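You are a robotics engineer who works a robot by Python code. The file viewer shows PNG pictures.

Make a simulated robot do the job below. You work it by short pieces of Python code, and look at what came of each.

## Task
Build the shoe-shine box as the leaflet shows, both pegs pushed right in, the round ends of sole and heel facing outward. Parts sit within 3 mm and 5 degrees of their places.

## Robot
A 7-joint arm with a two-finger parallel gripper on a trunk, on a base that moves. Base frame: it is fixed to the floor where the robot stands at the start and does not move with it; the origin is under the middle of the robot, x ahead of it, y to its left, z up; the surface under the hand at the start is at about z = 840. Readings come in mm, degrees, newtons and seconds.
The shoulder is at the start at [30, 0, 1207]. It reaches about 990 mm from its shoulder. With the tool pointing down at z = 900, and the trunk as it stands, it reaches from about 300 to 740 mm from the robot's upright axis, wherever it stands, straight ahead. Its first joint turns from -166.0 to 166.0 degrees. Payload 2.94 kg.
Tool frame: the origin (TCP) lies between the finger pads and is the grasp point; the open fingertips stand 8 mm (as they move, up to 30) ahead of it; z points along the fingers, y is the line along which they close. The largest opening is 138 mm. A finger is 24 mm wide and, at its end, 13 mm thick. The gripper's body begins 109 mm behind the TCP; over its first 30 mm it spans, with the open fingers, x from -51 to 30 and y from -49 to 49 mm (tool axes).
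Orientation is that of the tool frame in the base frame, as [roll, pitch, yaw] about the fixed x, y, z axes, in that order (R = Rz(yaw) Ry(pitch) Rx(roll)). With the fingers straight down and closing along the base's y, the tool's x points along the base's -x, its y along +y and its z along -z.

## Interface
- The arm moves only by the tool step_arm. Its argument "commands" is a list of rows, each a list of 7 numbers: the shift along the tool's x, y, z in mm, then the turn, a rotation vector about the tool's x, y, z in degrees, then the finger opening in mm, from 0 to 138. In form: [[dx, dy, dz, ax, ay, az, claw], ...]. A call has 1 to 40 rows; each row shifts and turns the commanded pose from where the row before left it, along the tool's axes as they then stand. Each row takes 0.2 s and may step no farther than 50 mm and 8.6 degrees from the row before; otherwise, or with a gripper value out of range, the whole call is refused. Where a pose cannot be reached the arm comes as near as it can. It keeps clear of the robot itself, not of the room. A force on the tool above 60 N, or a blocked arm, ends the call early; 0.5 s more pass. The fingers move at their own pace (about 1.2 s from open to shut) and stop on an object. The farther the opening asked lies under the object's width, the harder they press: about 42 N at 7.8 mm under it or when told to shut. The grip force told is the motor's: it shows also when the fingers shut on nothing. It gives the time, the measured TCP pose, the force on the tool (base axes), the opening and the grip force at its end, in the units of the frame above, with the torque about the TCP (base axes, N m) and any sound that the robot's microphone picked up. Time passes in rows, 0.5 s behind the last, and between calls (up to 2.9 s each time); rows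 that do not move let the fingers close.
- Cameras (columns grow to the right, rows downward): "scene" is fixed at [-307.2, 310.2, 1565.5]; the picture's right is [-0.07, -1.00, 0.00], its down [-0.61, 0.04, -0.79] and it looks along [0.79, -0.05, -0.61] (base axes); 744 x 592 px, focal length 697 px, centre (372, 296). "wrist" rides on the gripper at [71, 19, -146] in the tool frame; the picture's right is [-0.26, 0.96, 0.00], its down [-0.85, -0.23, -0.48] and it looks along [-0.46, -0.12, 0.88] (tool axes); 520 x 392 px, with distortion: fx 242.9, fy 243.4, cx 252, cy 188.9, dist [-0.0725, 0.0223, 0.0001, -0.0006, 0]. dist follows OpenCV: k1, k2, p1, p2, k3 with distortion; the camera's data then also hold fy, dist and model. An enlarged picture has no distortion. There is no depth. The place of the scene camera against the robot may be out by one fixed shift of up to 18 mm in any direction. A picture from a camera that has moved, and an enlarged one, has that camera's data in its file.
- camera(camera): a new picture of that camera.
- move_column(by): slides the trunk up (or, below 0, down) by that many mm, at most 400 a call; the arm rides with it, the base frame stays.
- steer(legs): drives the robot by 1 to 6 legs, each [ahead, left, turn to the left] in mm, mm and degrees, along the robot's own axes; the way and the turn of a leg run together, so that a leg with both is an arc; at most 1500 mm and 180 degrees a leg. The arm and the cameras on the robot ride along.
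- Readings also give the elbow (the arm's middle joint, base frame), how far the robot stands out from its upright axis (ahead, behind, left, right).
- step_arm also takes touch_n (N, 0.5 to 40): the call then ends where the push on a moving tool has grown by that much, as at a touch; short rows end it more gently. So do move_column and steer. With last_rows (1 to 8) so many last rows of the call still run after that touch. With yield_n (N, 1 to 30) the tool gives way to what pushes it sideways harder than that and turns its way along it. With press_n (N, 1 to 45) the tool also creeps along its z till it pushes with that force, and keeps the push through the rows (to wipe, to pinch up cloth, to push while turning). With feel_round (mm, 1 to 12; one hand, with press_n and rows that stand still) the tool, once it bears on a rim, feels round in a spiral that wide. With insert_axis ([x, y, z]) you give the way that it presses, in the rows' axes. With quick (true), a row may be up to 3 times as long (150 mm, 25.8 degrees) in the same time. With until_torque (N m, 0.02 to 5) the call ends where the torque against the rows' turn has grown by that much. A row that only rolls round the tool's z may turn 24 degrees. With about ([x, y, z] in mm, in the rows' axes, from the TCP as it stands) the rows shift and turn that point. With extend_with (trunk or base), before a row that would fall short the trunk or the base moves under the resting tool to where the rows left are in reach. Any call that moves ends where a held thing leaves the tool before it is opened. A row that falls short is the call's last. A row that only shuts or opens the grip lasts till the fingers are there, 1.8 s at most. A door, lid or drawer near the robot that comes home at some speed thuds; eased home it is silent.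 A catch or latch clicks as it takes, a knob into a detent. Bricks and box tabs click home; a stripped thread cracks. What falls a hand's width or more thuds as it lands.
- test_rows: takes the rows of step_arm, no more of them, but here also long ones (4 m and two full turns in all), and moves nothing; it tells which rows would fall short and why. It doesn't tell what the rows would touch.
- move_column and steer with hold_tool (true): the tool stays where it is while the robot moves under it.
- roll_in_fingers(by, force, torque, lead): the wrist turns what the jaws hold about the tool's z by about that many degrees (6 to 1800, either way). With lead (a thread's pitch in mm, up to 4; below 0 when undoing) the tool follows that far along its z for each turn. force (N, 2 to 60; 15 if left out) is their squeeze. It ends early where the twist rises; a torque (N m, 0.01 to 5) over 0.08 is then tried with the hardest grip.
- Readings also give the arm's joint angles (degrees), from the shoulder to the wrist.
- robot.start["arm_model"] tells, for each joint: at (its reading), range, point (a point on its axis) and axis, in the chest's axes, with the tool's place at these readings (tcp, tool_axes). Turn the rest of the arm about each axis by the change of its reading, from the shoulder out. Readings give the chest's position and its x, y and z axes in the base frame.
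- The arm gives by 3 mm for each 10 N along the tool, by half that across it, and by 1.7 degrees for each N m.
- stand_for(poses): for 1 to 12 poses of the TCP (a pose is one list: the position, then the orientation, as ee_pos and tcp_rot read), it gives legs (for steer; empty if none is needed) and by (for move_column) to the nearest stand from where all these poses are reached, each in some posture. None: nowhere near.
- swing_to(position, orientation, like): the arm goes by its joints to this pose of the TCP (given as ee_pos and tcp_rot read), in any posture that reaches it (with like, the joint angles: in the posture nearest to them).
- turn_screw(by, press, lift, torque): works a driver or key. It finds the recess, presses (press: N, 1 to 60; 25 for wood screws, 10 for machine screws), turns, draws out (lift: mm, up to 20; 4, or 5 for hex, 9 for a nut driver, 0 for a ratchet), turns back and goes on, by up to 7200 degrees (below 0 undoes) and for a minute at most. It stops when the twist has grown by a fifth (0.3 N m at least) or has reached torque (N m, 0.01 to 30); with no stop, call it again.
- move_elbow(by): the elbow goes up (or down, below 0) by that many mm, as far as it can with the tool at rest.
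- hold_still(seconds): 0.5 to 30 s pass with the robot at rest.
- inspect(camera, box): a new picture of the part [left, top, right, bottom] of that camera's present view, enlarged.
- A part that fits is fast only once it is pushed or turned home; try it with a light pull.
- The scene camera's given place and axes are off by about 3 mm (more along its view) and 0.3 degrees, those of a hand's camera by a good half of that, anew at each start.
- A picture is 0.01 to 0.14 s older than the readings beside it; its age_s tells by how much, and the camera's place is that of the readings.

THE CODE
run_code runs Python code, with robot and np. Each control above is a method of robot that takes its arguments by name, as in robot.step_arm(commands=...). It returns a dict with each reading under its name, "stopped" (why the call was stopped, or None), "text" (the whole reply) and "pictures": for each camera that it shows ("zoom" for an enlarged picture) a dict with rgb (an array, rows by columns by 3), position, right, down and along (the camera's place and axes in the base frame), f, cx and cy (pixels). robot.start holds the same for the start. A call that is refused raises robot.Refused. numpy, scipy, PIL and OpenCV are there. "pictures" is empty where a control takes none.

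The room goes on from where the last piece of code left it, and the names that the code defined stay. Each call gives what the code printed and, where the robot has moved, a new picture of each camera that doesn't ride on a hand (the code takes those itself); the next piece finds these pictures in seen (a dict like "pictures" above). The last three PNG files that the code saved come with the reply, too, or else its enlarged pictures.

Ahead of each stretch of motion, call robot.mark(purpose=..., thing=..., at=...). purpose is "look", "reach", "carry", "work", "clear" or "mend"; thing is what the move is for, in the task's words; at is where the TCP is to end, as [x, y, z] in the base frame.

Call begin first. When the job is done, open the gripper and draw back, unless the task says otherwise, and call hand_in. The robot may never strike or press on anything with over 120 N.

Request:
begin()

```text
The code runs in /workdir/runs/start0.
time_s: 0.0
ee_pos: [318.2, 293.6, 1134.6]
tcp_rot: [-179.9, 0.1, -179.9]
contact_force: [-0.8, 0.0, -0.2]
torque: [-0.01, 0.03, -0.01]
finger_gap: 137.9
grip_force: 0.2
joint angles: [-41.5, 9.4, 4.5, 111.4, -0.8, 59.2, 46.3]
elbow: [99.7, 62.7, 1557.0]
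trunk travel left (down, up): [-427.0, 27.0]
robot x, y, heading: [1.1, -3.0, 0.3]
stands out: [369.0, 283.0, 386.0, 283.0]
chest position: [0.2, -0.8, 1207.4]
chest axes: [[1.0, 0.0, 0.0], [0.0, 1.0, 0.0], [0.0, 0.0, 1.0]]
at 0 s; pictures: scene
```

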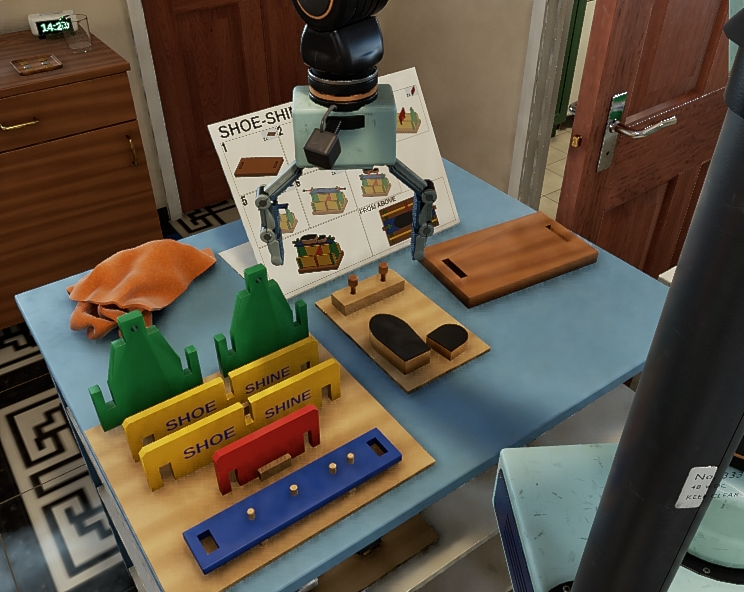

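```python
from PIL import Image
import numpy as np, json
print({k:(v if k!='pictures' else list(v)) for k,v in robot.start.items()})
def save(p,name):
    Image.fromarray(p['rgb']).save(name)
r=robot.camera(camera='wrist'); w0=r['pictures']['wrist']; save(w0,'w0.png')
print({k:v for k,v in w0.items() if k!='rgb'})
r=robot.inspect(camera='scene',box=[200,60,470,300]); z=r['pictures']['zoom']; save(z,'z0.png')
print({k:v for k,v in z.items() if k!='rgb'}, z['rgb'].shape)
r=robot.inspect(camera='scene',box=[70,250,450,592]); z=r['pictures']['zoom']; save(z,'z1.png')
```

```text
{'stopped': None, 'text': 'time_s: 0.0\nee_pos: [318.2, 293.6, 1134.6]\ntcp_rot: [-179.9, 0.1, -179.9]\ncontact_force: [-0.8, 0.0, -0.2]\ntorque: [-0.01, 0.03, -0.01]\nfinger_gap: 137.9\ngrip_force: 0.2\njoint angles: [-41.5, 9.4, 4.5, 111.4, -0.8, 59.2, 46.3]\nelbow: [99.7, 62.7, 1557.0]\ntrunk travel left (down, up): [-427.0, 27.0]\nrobot x, y, heading: [1.1, -3.0, 0.3]\nstands out: [369.0, 283.0, 386.0, 283.0]\nchest position: [0.2, -0.8, 1207.4]\nchest axes: [[1.0, 0.0, 0.0], [0.0, 1.0, 0.0], [0.0, 0.0, 1.0]]', 'time_s': 0.0, 'ee_pos': [318.2, 293.6, 1134.6], 'tcp_rot': [-179.9, 0.1, -179.9], 'contact_force': [-0.8, 0.0, -0.2], 'torque': [-0.01, 0.03, -0.01], 'finger_gap': 137.9, 'grip_force': 0.2, 'joint angles': [-41.5, 9.4, 4.5, 111.4, -0.8, 59.2, 46.3], 'elbow': [99.7, 62.7, 1557.0], 'trunk travel left (down, up)': [-427.0, 27.0], 'robot x, y, heading': [1.1, -3.0, 0.3], 'stands out': [369.0, 283.0, 386.0, 283.0], 'chest position': [0.2, -0.8, 1207.4], 'chest axes': [[1.0, 0.0, 0.0], [0.0, 1.0, 0.0], [0.0, 0.0, 1.0]], 'pictures': ['scene', 'wrist'], 'arm_model': {'at': [-41.5, 9.44, 4.46, 111.37, -0.85, 59.22, 46.34], 'range': [[-164.0, 164.0], [-84.0, 118.0], [-147.0, 147.0], [2.0, 147.0],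 [-164.0, 164.0], [-115.0, 115.0], [-172.0, 172.0]], 'point': [[30.0, 0.0, -140.0], [30.0, 0.0, 0.0], [43.3, 11.7, 106.5], [97.7, 63.4, 349.5], [176.5, 145.3, 321.6], [317.7, 293.2, 199.8], [317.7, 293.2, 129.8]], 'axis': [[0.0, 0.0, -1.0], [-0.6626, 0.7489, 0.0], [0.1228, 0.1087, 0.9865], [-0.7181, 0.6959, 0.0127], [0.5932, 0.6215, -0.5117], [-0.7234, 0.6905, 0.0], [0.0, 0.0001, -1.0]], 'slides': [False, False, False, False, False, False, False], 'tcp': [317.7, 293.3, -72.2], 'tool_axes': [[-1.0, 0.0001, 0.0], [0.0001, 1.0, 0.0001], [0.0, 0.0001, -1.0]]}}
{'position': array([ 247. ,  311.6, 1280.3]), 'right': array([ 2.610e-01,  9.653e-01, -2.000e-04]), 'down': array([ 0.8487, -0.2295,  0.4764]), 'along': array([ 0.4599, -0.1246, -0.8792]), 'f': 242.9, 'cx': 252.0, 'cy': 188.9, 'fy': 243.4, 'dist': array([-0.0725,  0.0223,  0.0001, -0.0006,  0.    ]), 'model': 'radial', 'age_s': 0.084}
{'position': array([-307.2,  310.2, 1565.5]), 'right': array([-0.0677, -0.9977,  0.    ]), 'down': array([-0.6131,  0.0416, -0.7889]), 'along': array([ 0.7871, -0.0534, -0.6145]), 'f': 1719.7, 'cx': 463.3, 'cy': 582.1, 'age_s': 0.112} (592, 744, 3)
at 0 s; pictures: w0.png, z0.png, z1.png
```

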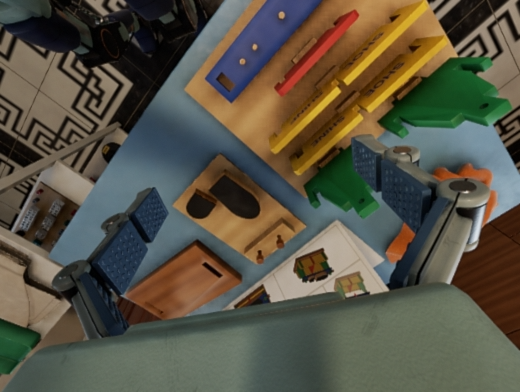

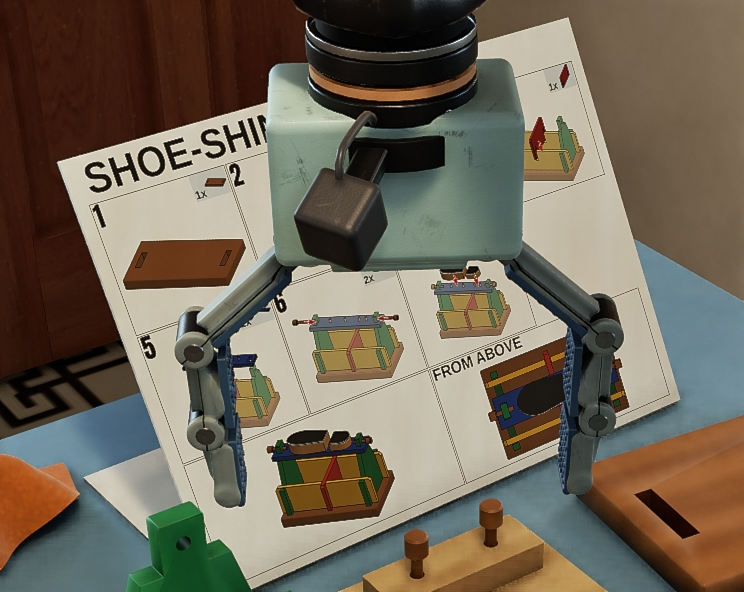

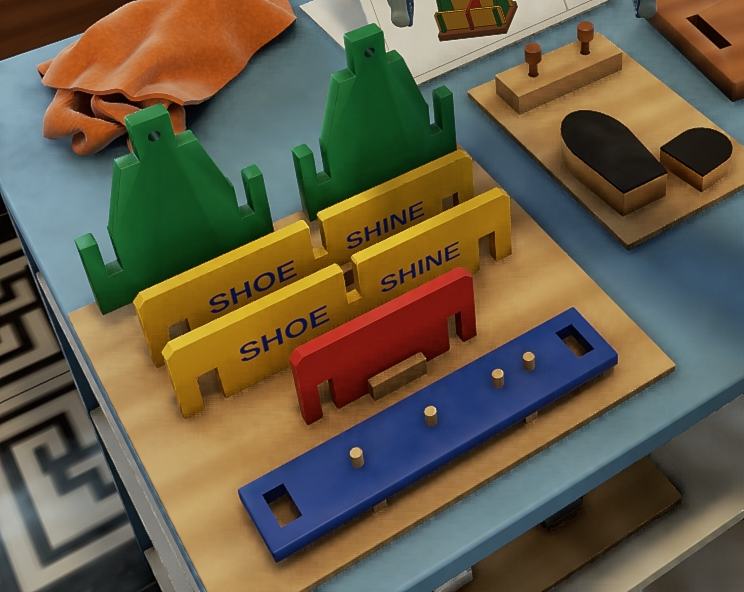

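```python
Z={}
def zoom(box,name,cam='scene'):
    r=robot.inspect(camera=cam,box=box); z=r['pictures']['zoom']; Z[name]=z; save(z,name+'.png'); return z
zoom([280,220,360,284],'a1')
zoom([295,170,365,226],'a2')
zoom([365,185,450,253],'a3')
```

```text
at 0 s; pictures: a1.png, a2.png, a3.png
```

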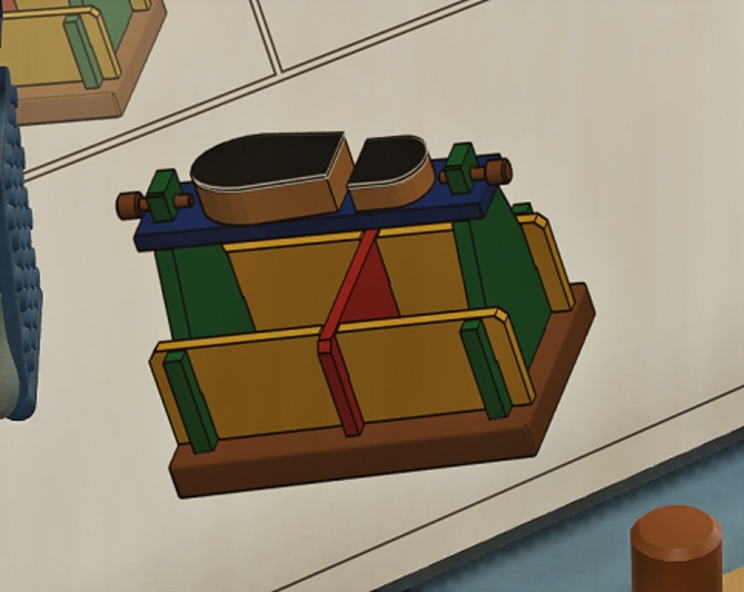

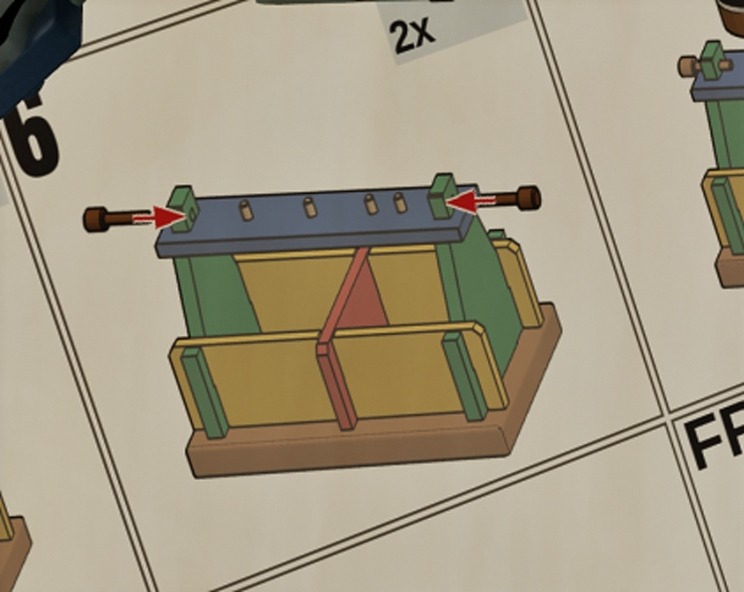

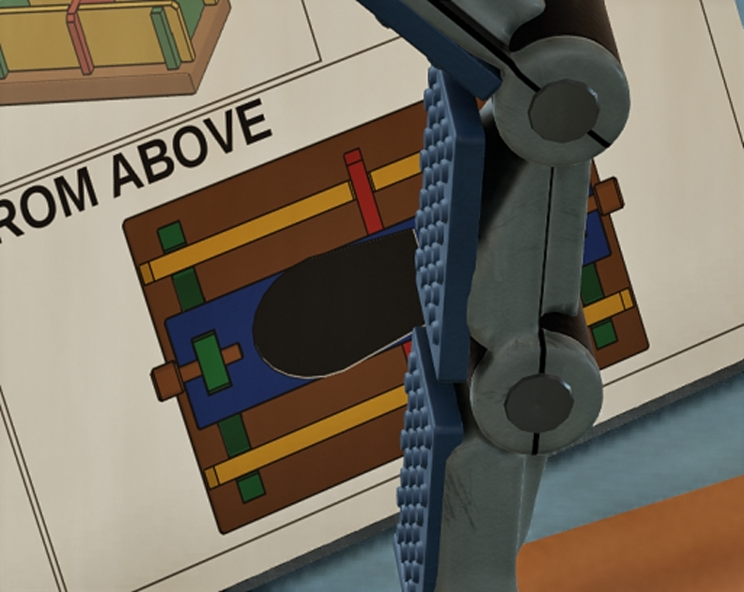

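```python
zoom([410,180,610,339],'b1')
zoom([305,250,500,405],'b2')
zoom([80,255,330,454],'b3')
```

```text
at 0 s; pictures: b1.png, b2.png, b3.png
```

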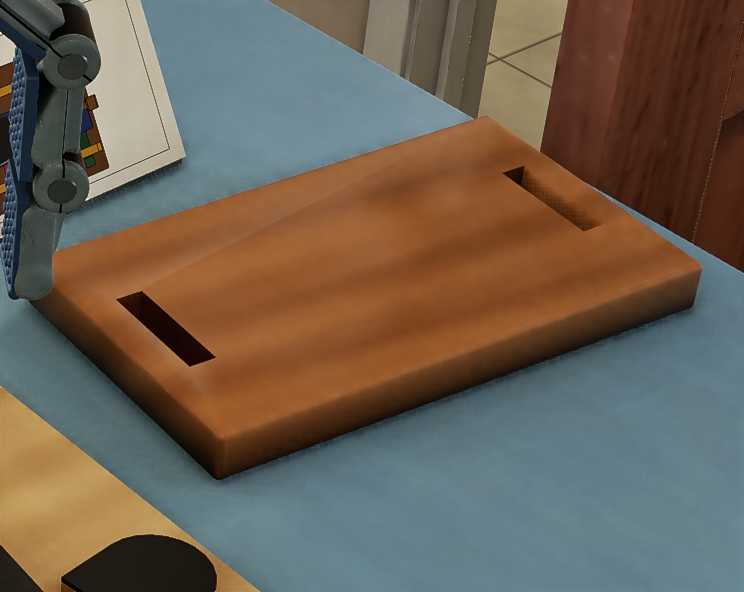

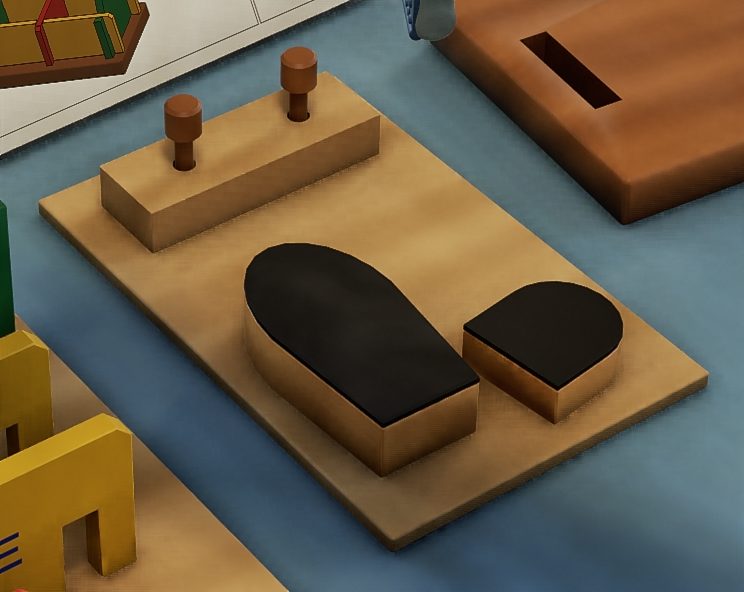

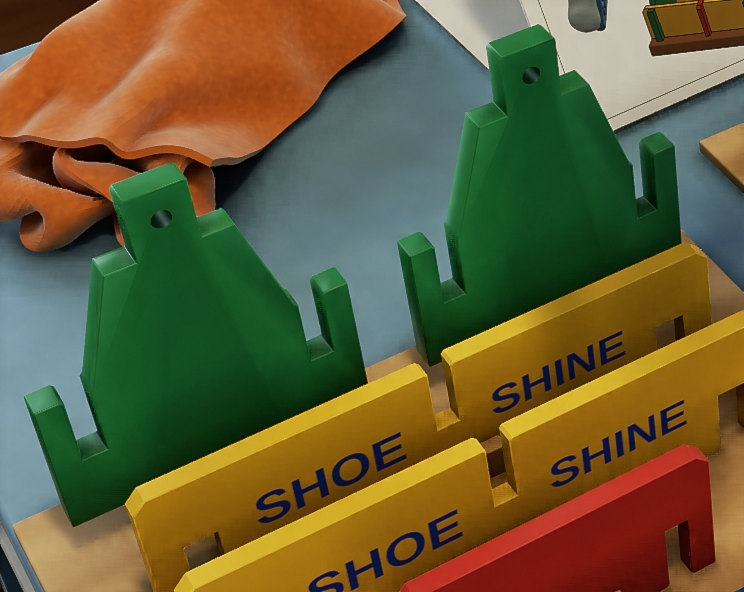

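```python
from scipy.spatial.transform import Rotation as Rot
def ray(p,u,v):
    d=np.array(p['along'])+np.array(p['right'])*(u-p['cx'])/p['f']+np.array(p['down'])*(v-p['cy'])/p.get('fy',p['f'])
    return np.array(p['position'],float), d/np.linalg.norm(d)
def onz(p,u,v,z):
    o,d=ray(p,u,v); return o+d*(z-o[2])/d[2]
def proj(p,X):
    X=np.atleast_2d(X)-p['position']; a=X@p['along']
    return np.c_[p['cx']+p['f']*(X@p['right'])/a, p['cy']+p.get('fy',p['f'])*(X@p['down'])/a]
def tri(*obs):
    A=np.zeros((3,3));b=np.zeros(3);rs=[]
    for p,u,v in obs:
        o,d=ray(p,u,v);M=np.eye(3)-np.outer(d,d);A+=M;b+=M@o;rs.append((o,M))
    X=np.linalg.solve(A,b); return X,[round(float(np.linalg.norm(M@(X-o))),1) for o,M in rs]
np.set_printoptions(precision=2,suppress=True,linewidth=160)
z=zoom([110,220,260,333],'c1','wrist'); print({k:v for k,v in z.items() if k!='rgb'}, z['rgb'].shape)
zoom([160,145,320,266],'c2','wrist')
zoom([170,0,370,151],'c3','wrist')
```

```text
{'position': array([ 247. ,  311.6, 1280.3]), 'right': array([ 0.26,  0.97, -0.  ]), 'down': array([ 0.85, -0.23,  0.48]), 'along': array([ 0.46, -0.12, -0.88]), 'f': 800.1, 'cx': 490.0, 'cy': -102.5, 'age_s': 0.084} (392, 520, 3)
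at 0 s; pictures: c1.png, c2.png, c3.png
```

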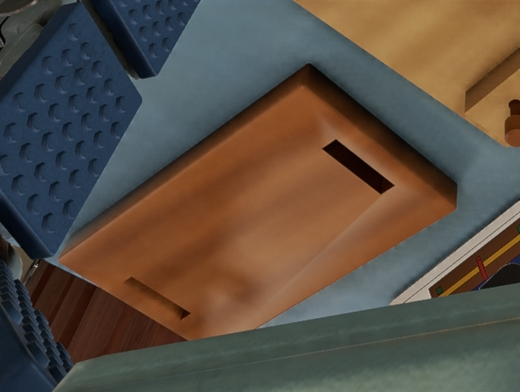

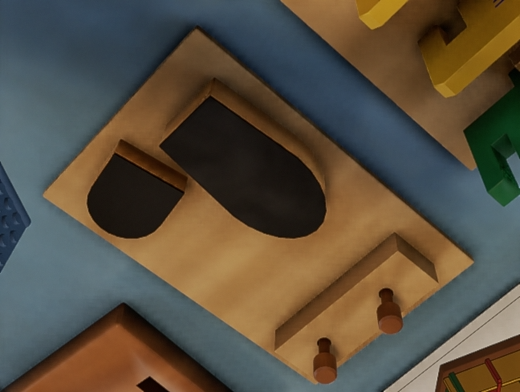

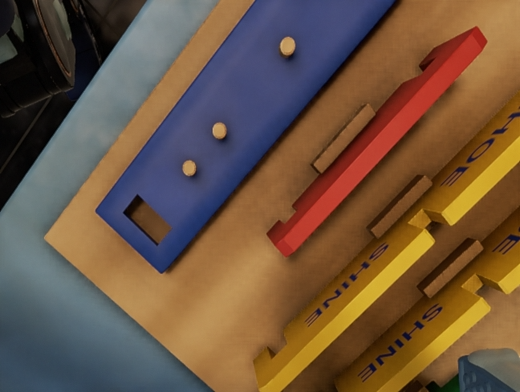

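```python
b1,b2,b3,c1,c2,c3=[Z[k] for k in ['b1','b2','b3','c1','c2','c3']]
prs={'slotA1':((b1,116,299),(c1,395,185)),'slotA2':((b1,142,291),(c1,381,194)),'slotA3':((b1,216,357),(c1,322,148)),'slotA4':((b1,190,366),(c1,335,139)),
'slotB1':((b1,503,173),(c1,191,313)),'slotB2':((b1,524,166),(c1,183,320)),'slotB3':((b1,605,224),(c1,123,283)),'slotB4':((b1,584,231),(c1,131,276)),
'tray1':((b2,394,539),(c2,197,27)),'tray2':((b2,708,373),(c2,43,195)),'tray3':((b2,39,201),(c2,474,262)),
'sole1':((b2,383,426),(c2,211,96)),'sole2':((b2,479,381),(c2,160,146)),'heel1':((b2,464,327),(c2,185,192)),'heel2':((b2,557,389),(c2,115,153)),
'peg1':((b2,183,103),(c2,390,324)),'peg2':((b2,299,55),(c2,325,375))}
for k,v in prs.items(): print(k,*tri(*v))
zoom([330,0,520,143],'c4','wrist')
zoom([270,110,420,223],'c5','wrist')
zoom([170,390,420,589],'b4')
```

```text
slotA1 [671.68 124.7  871.97] [1.4, 1.4]
slotA2 [679.72 111.11 870.22] [1.4, 1.4]
slotA3 [625.    85.98 870.58] [1.6, 1.6]
slotA4 [617.46  99.02 872.14] [1.2, 1.2]
slotB1 [778.36 -88.35 864.21] [1.6, 1.6]
slotB2 [ 791.09 -103.31  859.65] [1.7, 1.7]
slotB3 [ 731.6  -126.88  862.27] [1.8, 1.8]
slotB4 [ 721.   -112.68  865.97] [1.7, 1.7]
tray1 [382.12 212.88 853.82] [0.9, 0.9]
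tray2 [466.8   77.72 851.18] [1.1, 1.1]
tray3 [588.81 341.98 857.14] [0.4, 0.4]
sole1 [414.78 213.88 880.6 ] [0.4, 0.4]
sole2 [438.38 174.44 879.38] [0.4, 0.4]
heel1 [476.09 175.56 873.48] [1.0, 1.0]
heel2 [439.36 143.93 872.26] [0.6, 0.6]
peg1 [573.07 280.47 917.72] [0.1, 0.1]
peg2 [606.41 230.63 915.41] [0.9, 0.9]
at 0 s; pictures: c4.png, c5.png, b4.png
```

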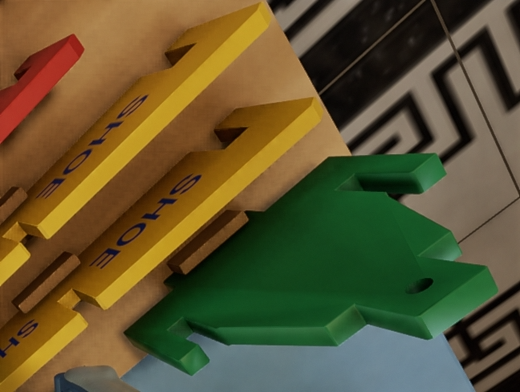

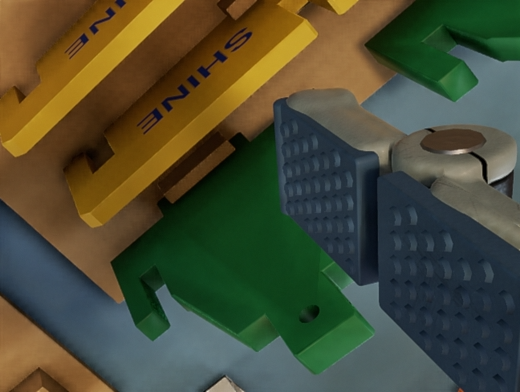

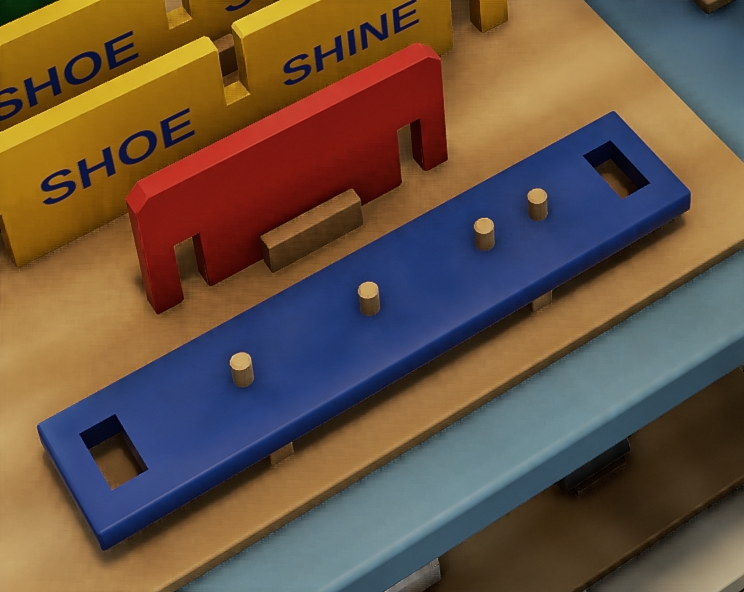

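```python
zoom([235,195,335,275],'f1')
zoom([375,190,475,270],'f2')
zoom([400,320,744,592],'f3')
S0=robot.start['pictures']['scene']
print({k:v for k,v in S0.items() if k!='rgb'})
for nm in ['f1','f2']:
    for sy in (1,-1):
        print(nm,sy,proj(Z[nm],[[318.2+dx,293.6+sy*69,1134.6-8] for dx in (-12,0,12)]).round(1).tolist())
for uv in [(300,580),(640,363),(15,295),(668,284),(170,592),(447,160)]: print(uv,onz(S0,*uv,845))
```

```text
{'position': array([-307.2,  310.2, 1565.5]), 'right': array([-0.07, -1.  ,  0.  ]), 'down': array([-0.61,  0.04, -0.79]), 'along': array([ 0.79, -0.05, -0.61]), 'f': 697.2, 'cx': 372.0, 'cy': 296.0, 'age_s': 0.112}
f1 1 [[370.3, 557.1], [372.8, 509.5], [375.2, 463.0]]
f1 -1 [[1314.8, 519.9], [1305.6, 473.2], [1296.7, 427.6]]
f2 1 [[-665.7, 594.1], [-663.2, 546.5], [-660.8, 500.0]]
f2 -1 [[278.8, 556.9], [269.6, 510.2], [260.7, 464.6]]
(300, 580) [111.89 361.46 845.  ]
(640, 363) [ 425.66 -141.64  845.  ]
(15, 295) [659.13 847.5  845.  ]
(668, 284) [ 614.72 -262.55  845.  ]
(170, 592) [107.46 502.44 845.  ]
(447, 160) [1099.68   46.1   845.  ]
at 0 s; pictures: f1.png, f2.png, f3.png
```

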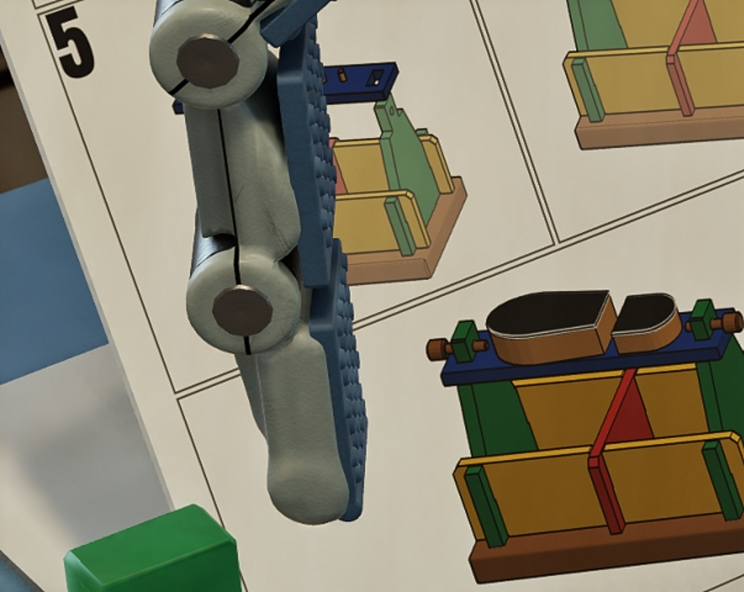

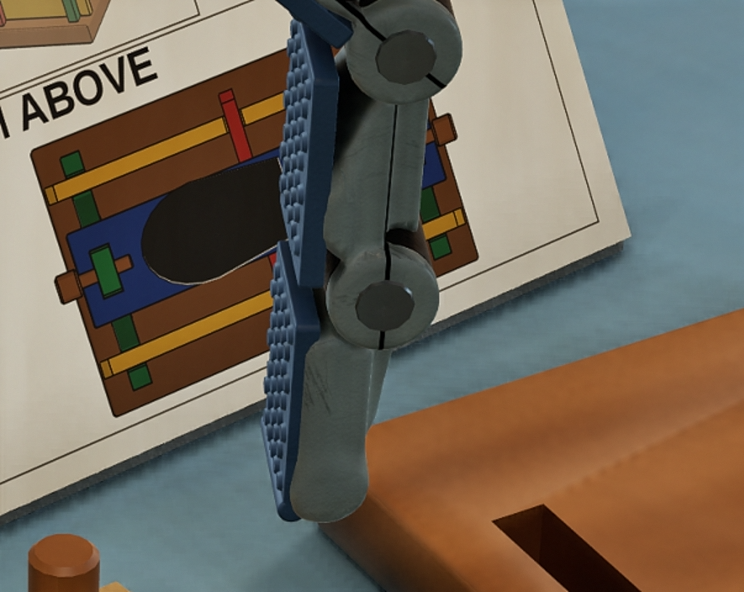

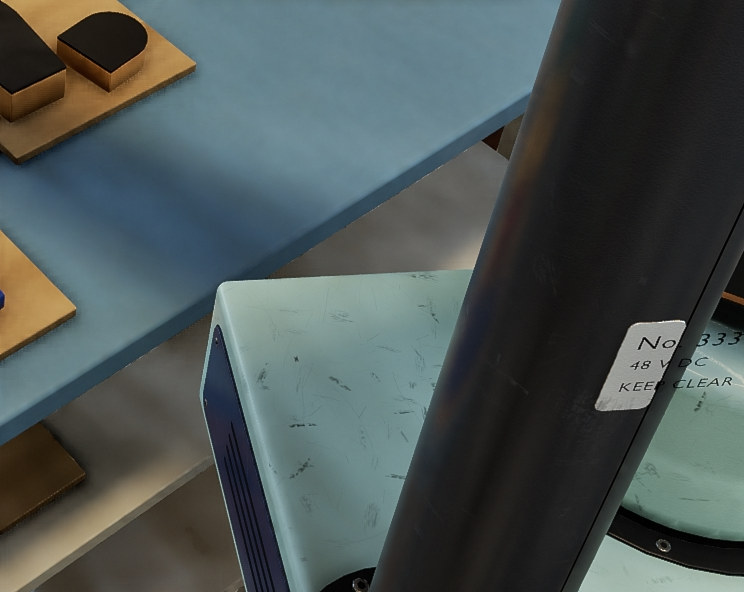

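```python
import time, cv2
t=time.time()
zoom([75,303,235,430+0],'g1')
zoom([190,255,350,382],'g2')
zoom([375,45,515,150],'g3','wrist')
print(time.time()-t)
```

```text
2.101562976837158
at 0 s; pictures: g1.png, g2.png, g3.png
```

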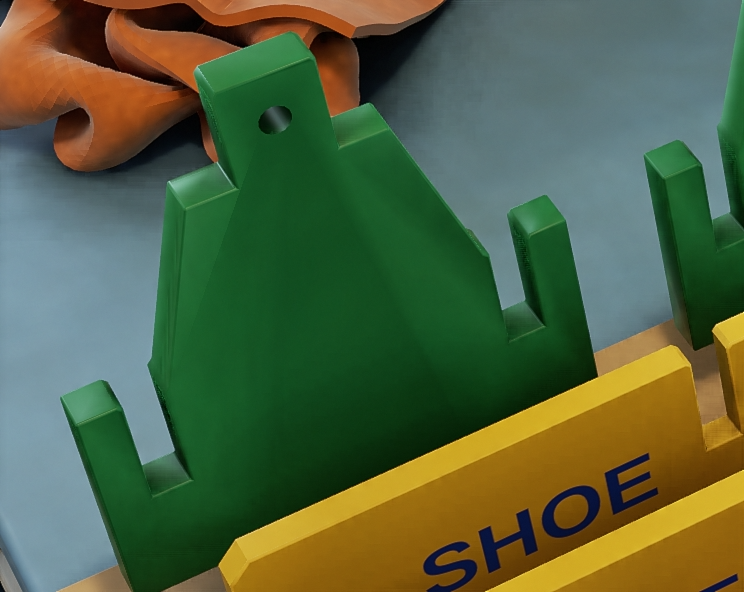

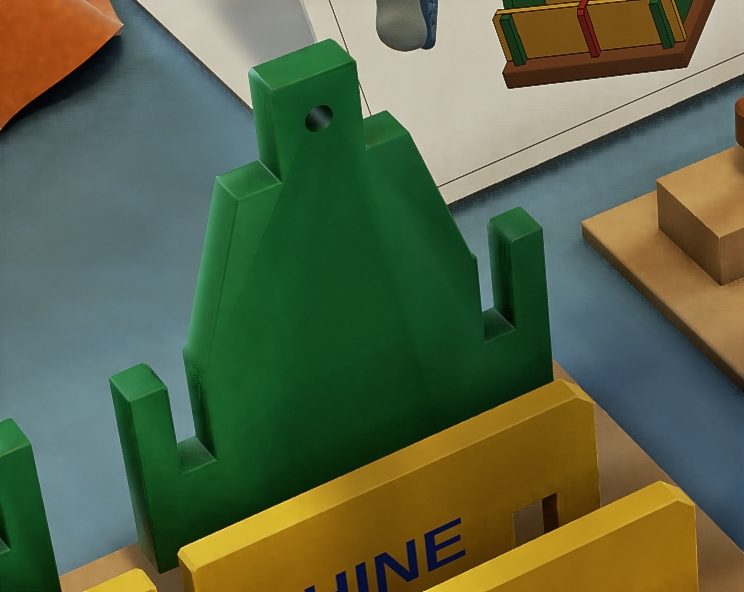

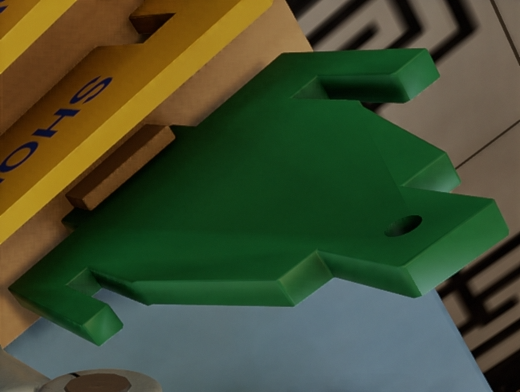

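```python
from scipy.optimize import least_squares
g1,g2,g3,b4,c4,c5=[Z[k] for k in ['g1','g2','g3','b4','c4','c5']]
prs.update({'g_tl':((g1,214,92),(g3,494,199)),'g_tr':((g1,314,59),(g3,404,267)),'g_tlb':((g1,194,67),(g3,509,231)),'g_trb':((g1,294,32),(g3,420,297)),
'g_hole':((g1,275,120),(g3,403,225)),'g_nl':((g1,238,189),(g3,401,187)),'g_nr':((g1,337,148),(g3,317,250)),'g_sl':((g1,185,210),(g3,445,151)),'g_sr':((g1,389,128),(g3,278,279)),
'g_plo':((g1,76,424),(g3,424,48)),'g_pli':((g1,122,406),(g3,393,74)),'g_pri':((g1,525,237),(g3,109,305)),'g_pro':((g1,565,219),(g3,83,326)),
'g_blo':((g1,152,497),(g3,318,77)),'g_bli':((g1,193,479),(g3,293,98)),'g_bri':((g1,509,342),(g3,90,268)),'g_bro':((g1,545,326),(g3,69,285)),
'g2_hole':((g2,318,118),(c5,309,314)),
'dow2':((b4,368,289),(c3,288,45)),'dow3':((b4,484,226),(c3,220,130)),'dow4':((b4,537,196),(c3,189,168)),
'bh1':((b4,583,156),(c3,171,228)),'bh2':((b4,611,141),(c3,157,246)),'bh3':((b4,650,183),(c3,123,212)),'bh4':((b4,623,199),(c3,137,194))})
groups=[['slotA%d'%i for i in range(1,5)]+['slotB%d'%i for i in range(1,5)],['tray1','tray2','tray3'],['sole1','sole2'],['heel1','heel2'],['peg1','peg2'],['g_hole','g2_hole'],['g_plo','g_pli','g_pri','g_pro'],['g_blo','g_bli','g_bri','g_bro'],['dow2','dow3','dow4'],['bh1','bh2','bh3','bh4']]
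def adj(p,dp,dr):
    R=Rot.from_rotvec(np.radians(dr)).as_matrix(); q=dict(p); q['position']=p['position']+dp
    for k in('right','down','along'): q[k]=R@p[k]
    return q
def res(x,out=False):
    r=[];P={}
    for k,(a,b) in prs.items():
        A=adj(a[0],x[:3],x[3:6]);B=adj(b[0],x[6:9],x[9:12])
        X,_=tri((A,)+a[1:],(B,)+b[1:]);P[k]=X
        r+=list((proj(A,X)[0]-a[1:])/1.5)+list((proj(B,X)[0]-b[1:])/1.5)
    for g in groups:
        zz=np.array([P[k][2] for k in g]); r+=list((zz-zz.mean())/(1.5 if 'slot' in g[0] else .7))
    r+=list((proj(adj(Z['f1'],x[:3],x[3:6]),[306.2,362.6,1126.6])[0]-[364,523])/6)
    r+=list((proj(adj(Z['f2'],x[:3],x[3:6]),[306.2,224.6,1126.6])[0]-[275,523])/6)
    r+=list(x[:3]/10)+list(x[3:6]/.3)+list(x[6:9]/1.7)+list(x[9:12]/.17)
    return P if out else np.array(r)
s=least_squares(res,np.zeros(12),loss='soft_l1');print(s.x,s.cost);P=res(s.x,True);x0cal=s.x
U=np.array([.529,-.849,0]);N=np.array([.849,.529,0])
for k,v in P.items(): print(k,v,round(v@U,1),round(v@N,1))
```

```text
[-3.55 -3.63 -9.75  0.04 -0.38  0.24  0.    1.92  0.16 -0.17 -0.05 -0.07] 20.292442719144525
slotA1 [674.23 124.62 869.38] 250.9 638.3
slotA2 [681.54 111.24 868.31] 266.1 637.5
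slotA3 [626.75  85.93 868.44] 258.6 577.6
slotA4 [619.67  98.8  869.5 ] 243.9 578.4
slotB1 [772.96 -84.28 868.34] 480.5 611.7
slotB2 [785.16 -98.85 864.21] 499.3 614.3
slotB3 [ 727.12 -122.89  865.93] 489.0 552.3
slotB4 [ 716.93 -109.03  869.27] 471.8 551.0
tray1 [384.33 212.24 848.1 ] 23.1 438.6
tray2 [468.37  77.15 848.  ] 182.3 438.5
tray3 [597.16 342.9  847.71] 24.8 688.4
sole1 [417.85 213.14 874.24] 40.1 467.5
sole2 [441.35 173.51 873.7 ] 86.2 466.5
heel1 [479.65 174.65 867.66] 105.5 499.6
heel2 [441.83 143.01 867.35] 112.3 450.8
peg1 [583.3  280.32 907.13] 70.6 643.5
peg2 [615.56 229.8  906.55] 130.5 644.2
g_tl [ 349.01  565.91 1022.44] -295.8 595.7
g_tr [ 363.33  544.12 1021.43] -269.8 596.3
g_tlb [ 360.69  573.7  1021.48] -296.3 609.7
g_trb [ 374.93  551.37 1021.27] -269.8 610.0
g_hole [ 356.18  555.29 1006.56] -283.0 596.1
g_nl [349.76 567.38 989.06] -296.7 597.1
g_nr [364.44 544.12 989.07] -269.2 597.2
g_sl [341.67 579.07 989.29] -310.9 596.4
g_sr [370.84 531.47 990.14] -255.0 596.0
g_plo [319.9  614.61 934.24] -352.6 596.7
g_pli [325.67 604.16 934.93] -340.7 596.1
g_pri [387.9  506.71 933.62] -225.0 597.4
g_pro [394.15 496.12 934.2 ] -212.7 597.1
g_blo [326.97 605.   898.7 ] -340.7 597.6
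g_bli [332.13 595.01 899.91] -329.5 596.7
g_bri [381.93 516.42 899.08] -236.4 597.4
g_bro [386.93 506.73 900.1 ] -225.5 596.6
g2_hole [ 446.65  410.47 1006.63] -112.2 596.3
dow2 [203.82 366.42 882.68] -203.3 366.9
dow3 [232.5  320.48 881.71] -149.1 366.9
dow4 [246.4  298.11 881.8 ] -122.8 366.9
bh1 [275.72 277.38 870.87] -89.6 380.8
bh2 [283.65 265.17 870.33] -75.1 381.1
bh3 [258.95 250.58 871.22] -75.8 352.4
bh4 [251.6  262.38 870.79] -89.7 352.4
at 0 s; pictures: none, as the robot has not moved
```

```python
def Tof(r):
    T=np.eye(4);T[:3,:3]=Rot.from_euler('xyz',r['tcp_rot'],degrees=True).as_matrix();T[:3,3]=r['ee_pos'];return T
def tiles(cam,box,k=5.0,ov=0.1):
    W,H=(744,592) if cam=='scene' else (520,392)
    w,h=W/k,H/k; l,t,r,b=box; l=max(l,0);t=max(t,0);r=min(r,W);b=min(b,H)
    nx=max(1,int(np.ceil((r-l-w)/(w*(1-ov))))+1); ny=max(1,int(np.ceil((b-t-h)/(h*(1-ov))))+1)
    xs=np.linspace(l,r-w,nx) if nx>1 else [np.clip((l+r-w)/2,0,W-w)]
    ys=np.linspace(t,b-h,ny) if ny>1 else [np.clip((t+b-h)/2,0,H-h)]
    return [robot.inspect(camera=cam,box=[int(round(x)),int(round(y)),int(round(x+w)),int(round(y+h))])['pictures']['zoom'] for y in ys for x in xs]
t=time.time()
V={}
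V['s0']=dict(cam='scene',tiles=tiles('scene',[80,255,500,585],5)+tiles('scene',[415,205,605,312],5),T=Tof(robot.start))
V['w0']=dict(cam='wrist',tiles=tiles('wrist',[180,0,515,225],4)+tiles('wrist',[115,150,310,330],4),T=Tof(robot.start))
print(time.time()-t,len(V['s0']['tiles']),len(V['w0']['tiles']))
zoom([110,370,270,497],'y1')
zoom([215,325,365,444],'y2')
zoom([200,390,340,501],'y3')
```

```text
12.554014682769775 14 13
at 0 s; pictures: y1.png, y2.png, y3.png
```

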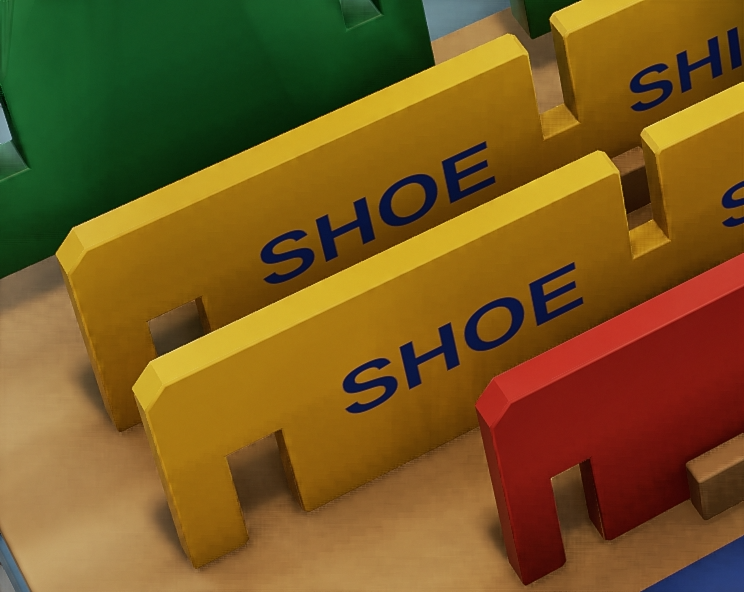

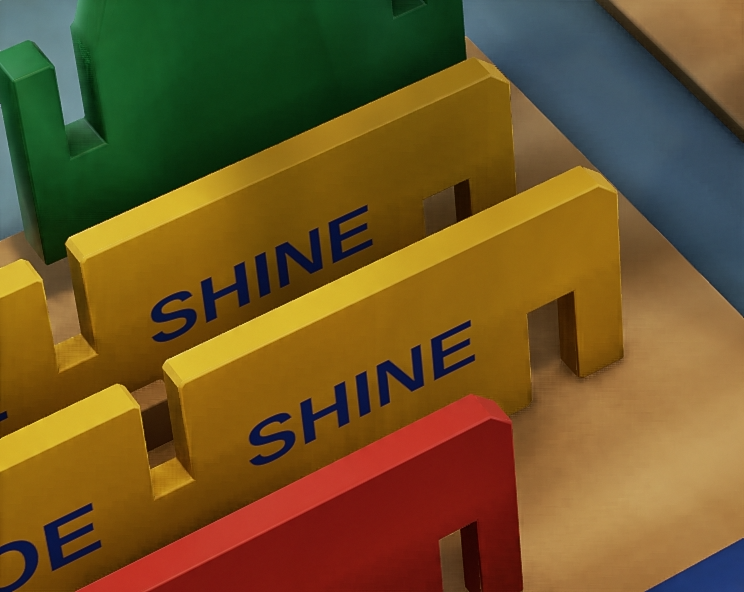

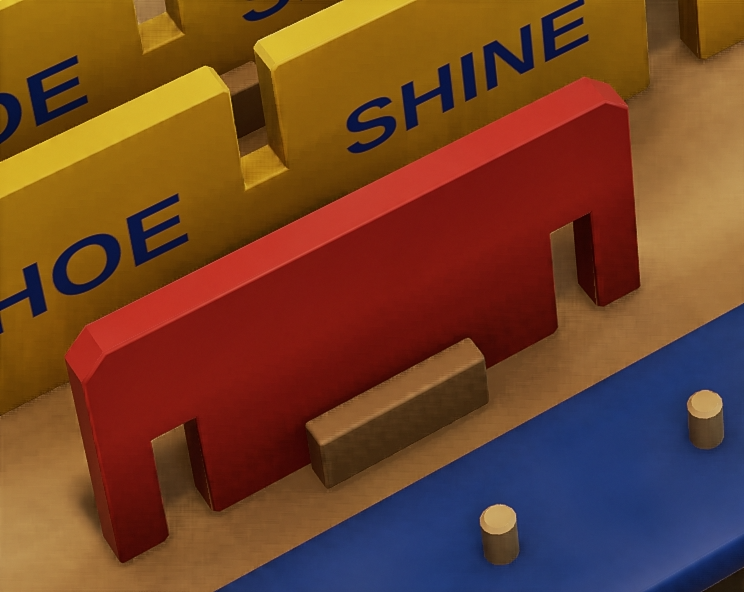

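```python
def sc(p): return adj(p,x0cal[:3],x0cal[3:6])
def onplane(p,u,v,X0,n):
    o,d=ray(p,u,v); return o+d*((X0-o)@n)/(d@n)
def un(X): return np.array([X@U,X@N,X[2]]).round(1)
y1,y2,y3=[sc(Z[k]) for k in('y1','y2','y3')]
a=onz(y1,197,568,848);b=onz(y2,623,358,848);print('Y front',un(a),un(b), 'Y back',un(onz(y1,120,431,848)))
for uv in [(147,414),(163,389),(226,456),(280,430),(249,543),(307,510),(611,160),(620,173),(633,259),(668,239),(655,156),(660,143)]: print(uv,un(onplane(y1,*uv,a,N)))
for uv in [(601,186),(618,196),(527,311),(573,290)]: print(uv,un(onplane(y2,*uv,a,N)))
a=onz(y3,121,563,848);b=onz(y3,640,286,848);print('R',un(a),un(b))
for uv in [(84,385),(103,356),(151,441),(196,418),(550,233),(591,211),(609,105),(628,110)]: print(uv,un(onplane(y3,*uv,a,N)))
print('blue',[un(onz(sc(b4),*uv,871)) for uv in [(37,426),(101,536),(690,192),(613,110),(79,434),(116,414),(149,470),(112,489)]],un(onz(sc(b4),240,361,882)))
print('base',[un(onz(sc(b1),*uv,z)) for uv,z in [((221,438),864),((701,264),864),((487,116),864),((218,479),840),((694,306),840)]])
print('green bottom',un(onplane(sc(g2),160,573,N*596.5,N)),[un(onplane(adj(g3,x0cal[6:9],x0cal[9:]),*uv,N*596.5,N)) for uv in [(282,53),(8,288),(197,126),(61,220)]])
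print([un(onplane(sc(g1),*uv,N*596.5,N)) for uv in [(489,256),(166,385)]])
```

```text
Y front [-335.6  485.2  848. ] [-60.3 484.9 848. ] Y back [-335.7  540.6  848. ]
(147, 414) [-336.1  485.2  910.5]
(163, 389) [-330.8  485.2  916.3]
(226, 456) [-320.8  485.2  882.9]
(280, 430) [-306.1  485.2  882.7]
(249, 543) [-321.4  485.2  847.5]
(307, 510) [-304.9  485.2  848.9]
(611, 160) [-205.4  485.2  921.8]
(620, 173) [-203.5  485.2  915.6]
(633, 259) [-203.8  485.2  881.8]
(668, 239) [-192.9  485.2  882.9]
(655, 156) [-192.9  485.2  915.7]
(660, 143) [-191.   485.2  919.5]
(601, 186) [-64.9 485.2 916.4]
(618, 196) [-59.7 485.2 909.8]
(527, 311) [-90.3 485.2 883.8]
(573, 290) [-75.4 485.2 883.2]
R [-268.2  430.1  848. ] [-128.3  430.1  848. ]
(84, 385) [-268.   430.1  910.6]
(103, 356) [-262.6  430.1  916.5]
(151, 441) [-255.8  430.1  882.5]
(196, 418) [-244.7  430.1  882.4]
(550, 233) [-151.5  430.1  882.7]
(591, 211) [-140.1  430.1  883. ]
(609, 105) [-133.1  430.1  915.1]
(628, 110) [-128.2  430.1  910.3]
blue [array([-332.2,  393.5,  871. ]), array([-331.8,  338. ,  871. ]), array([-64.8, 338.9, 871. ]), array([-64.5, 394.4, 871. ]), array([-320.8,  381.1,  871. ]), array([-305.8,  381. ,  871. ]), array([-306.1,  352.1,  871. ]), array([-320.5,  352.9,  871. ])] [-259.4  367.   882. ]
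base [array([224.5, 535.5, 864. ]), array([502.2, 503.7, 864. ]), array([520.9, 660.1, 864. ]), array([226. , 536.2, 840. ]), array([502.8, 502.6, 840. ])]
green bottom [-182.1  596.9  865.2] [array([-352.6,  596.9,  864.3]), array([-212.8,  596.9,  864.3]), array([-312.9,  596.9,  864.4]), array([-253.3,  596.9,  846.1])]
[array([-236.3,  596.9,  932.8]), array([-328.5,  596.9,  935.2])]
at 0 s; pictures: none, as the robot has not moved
```

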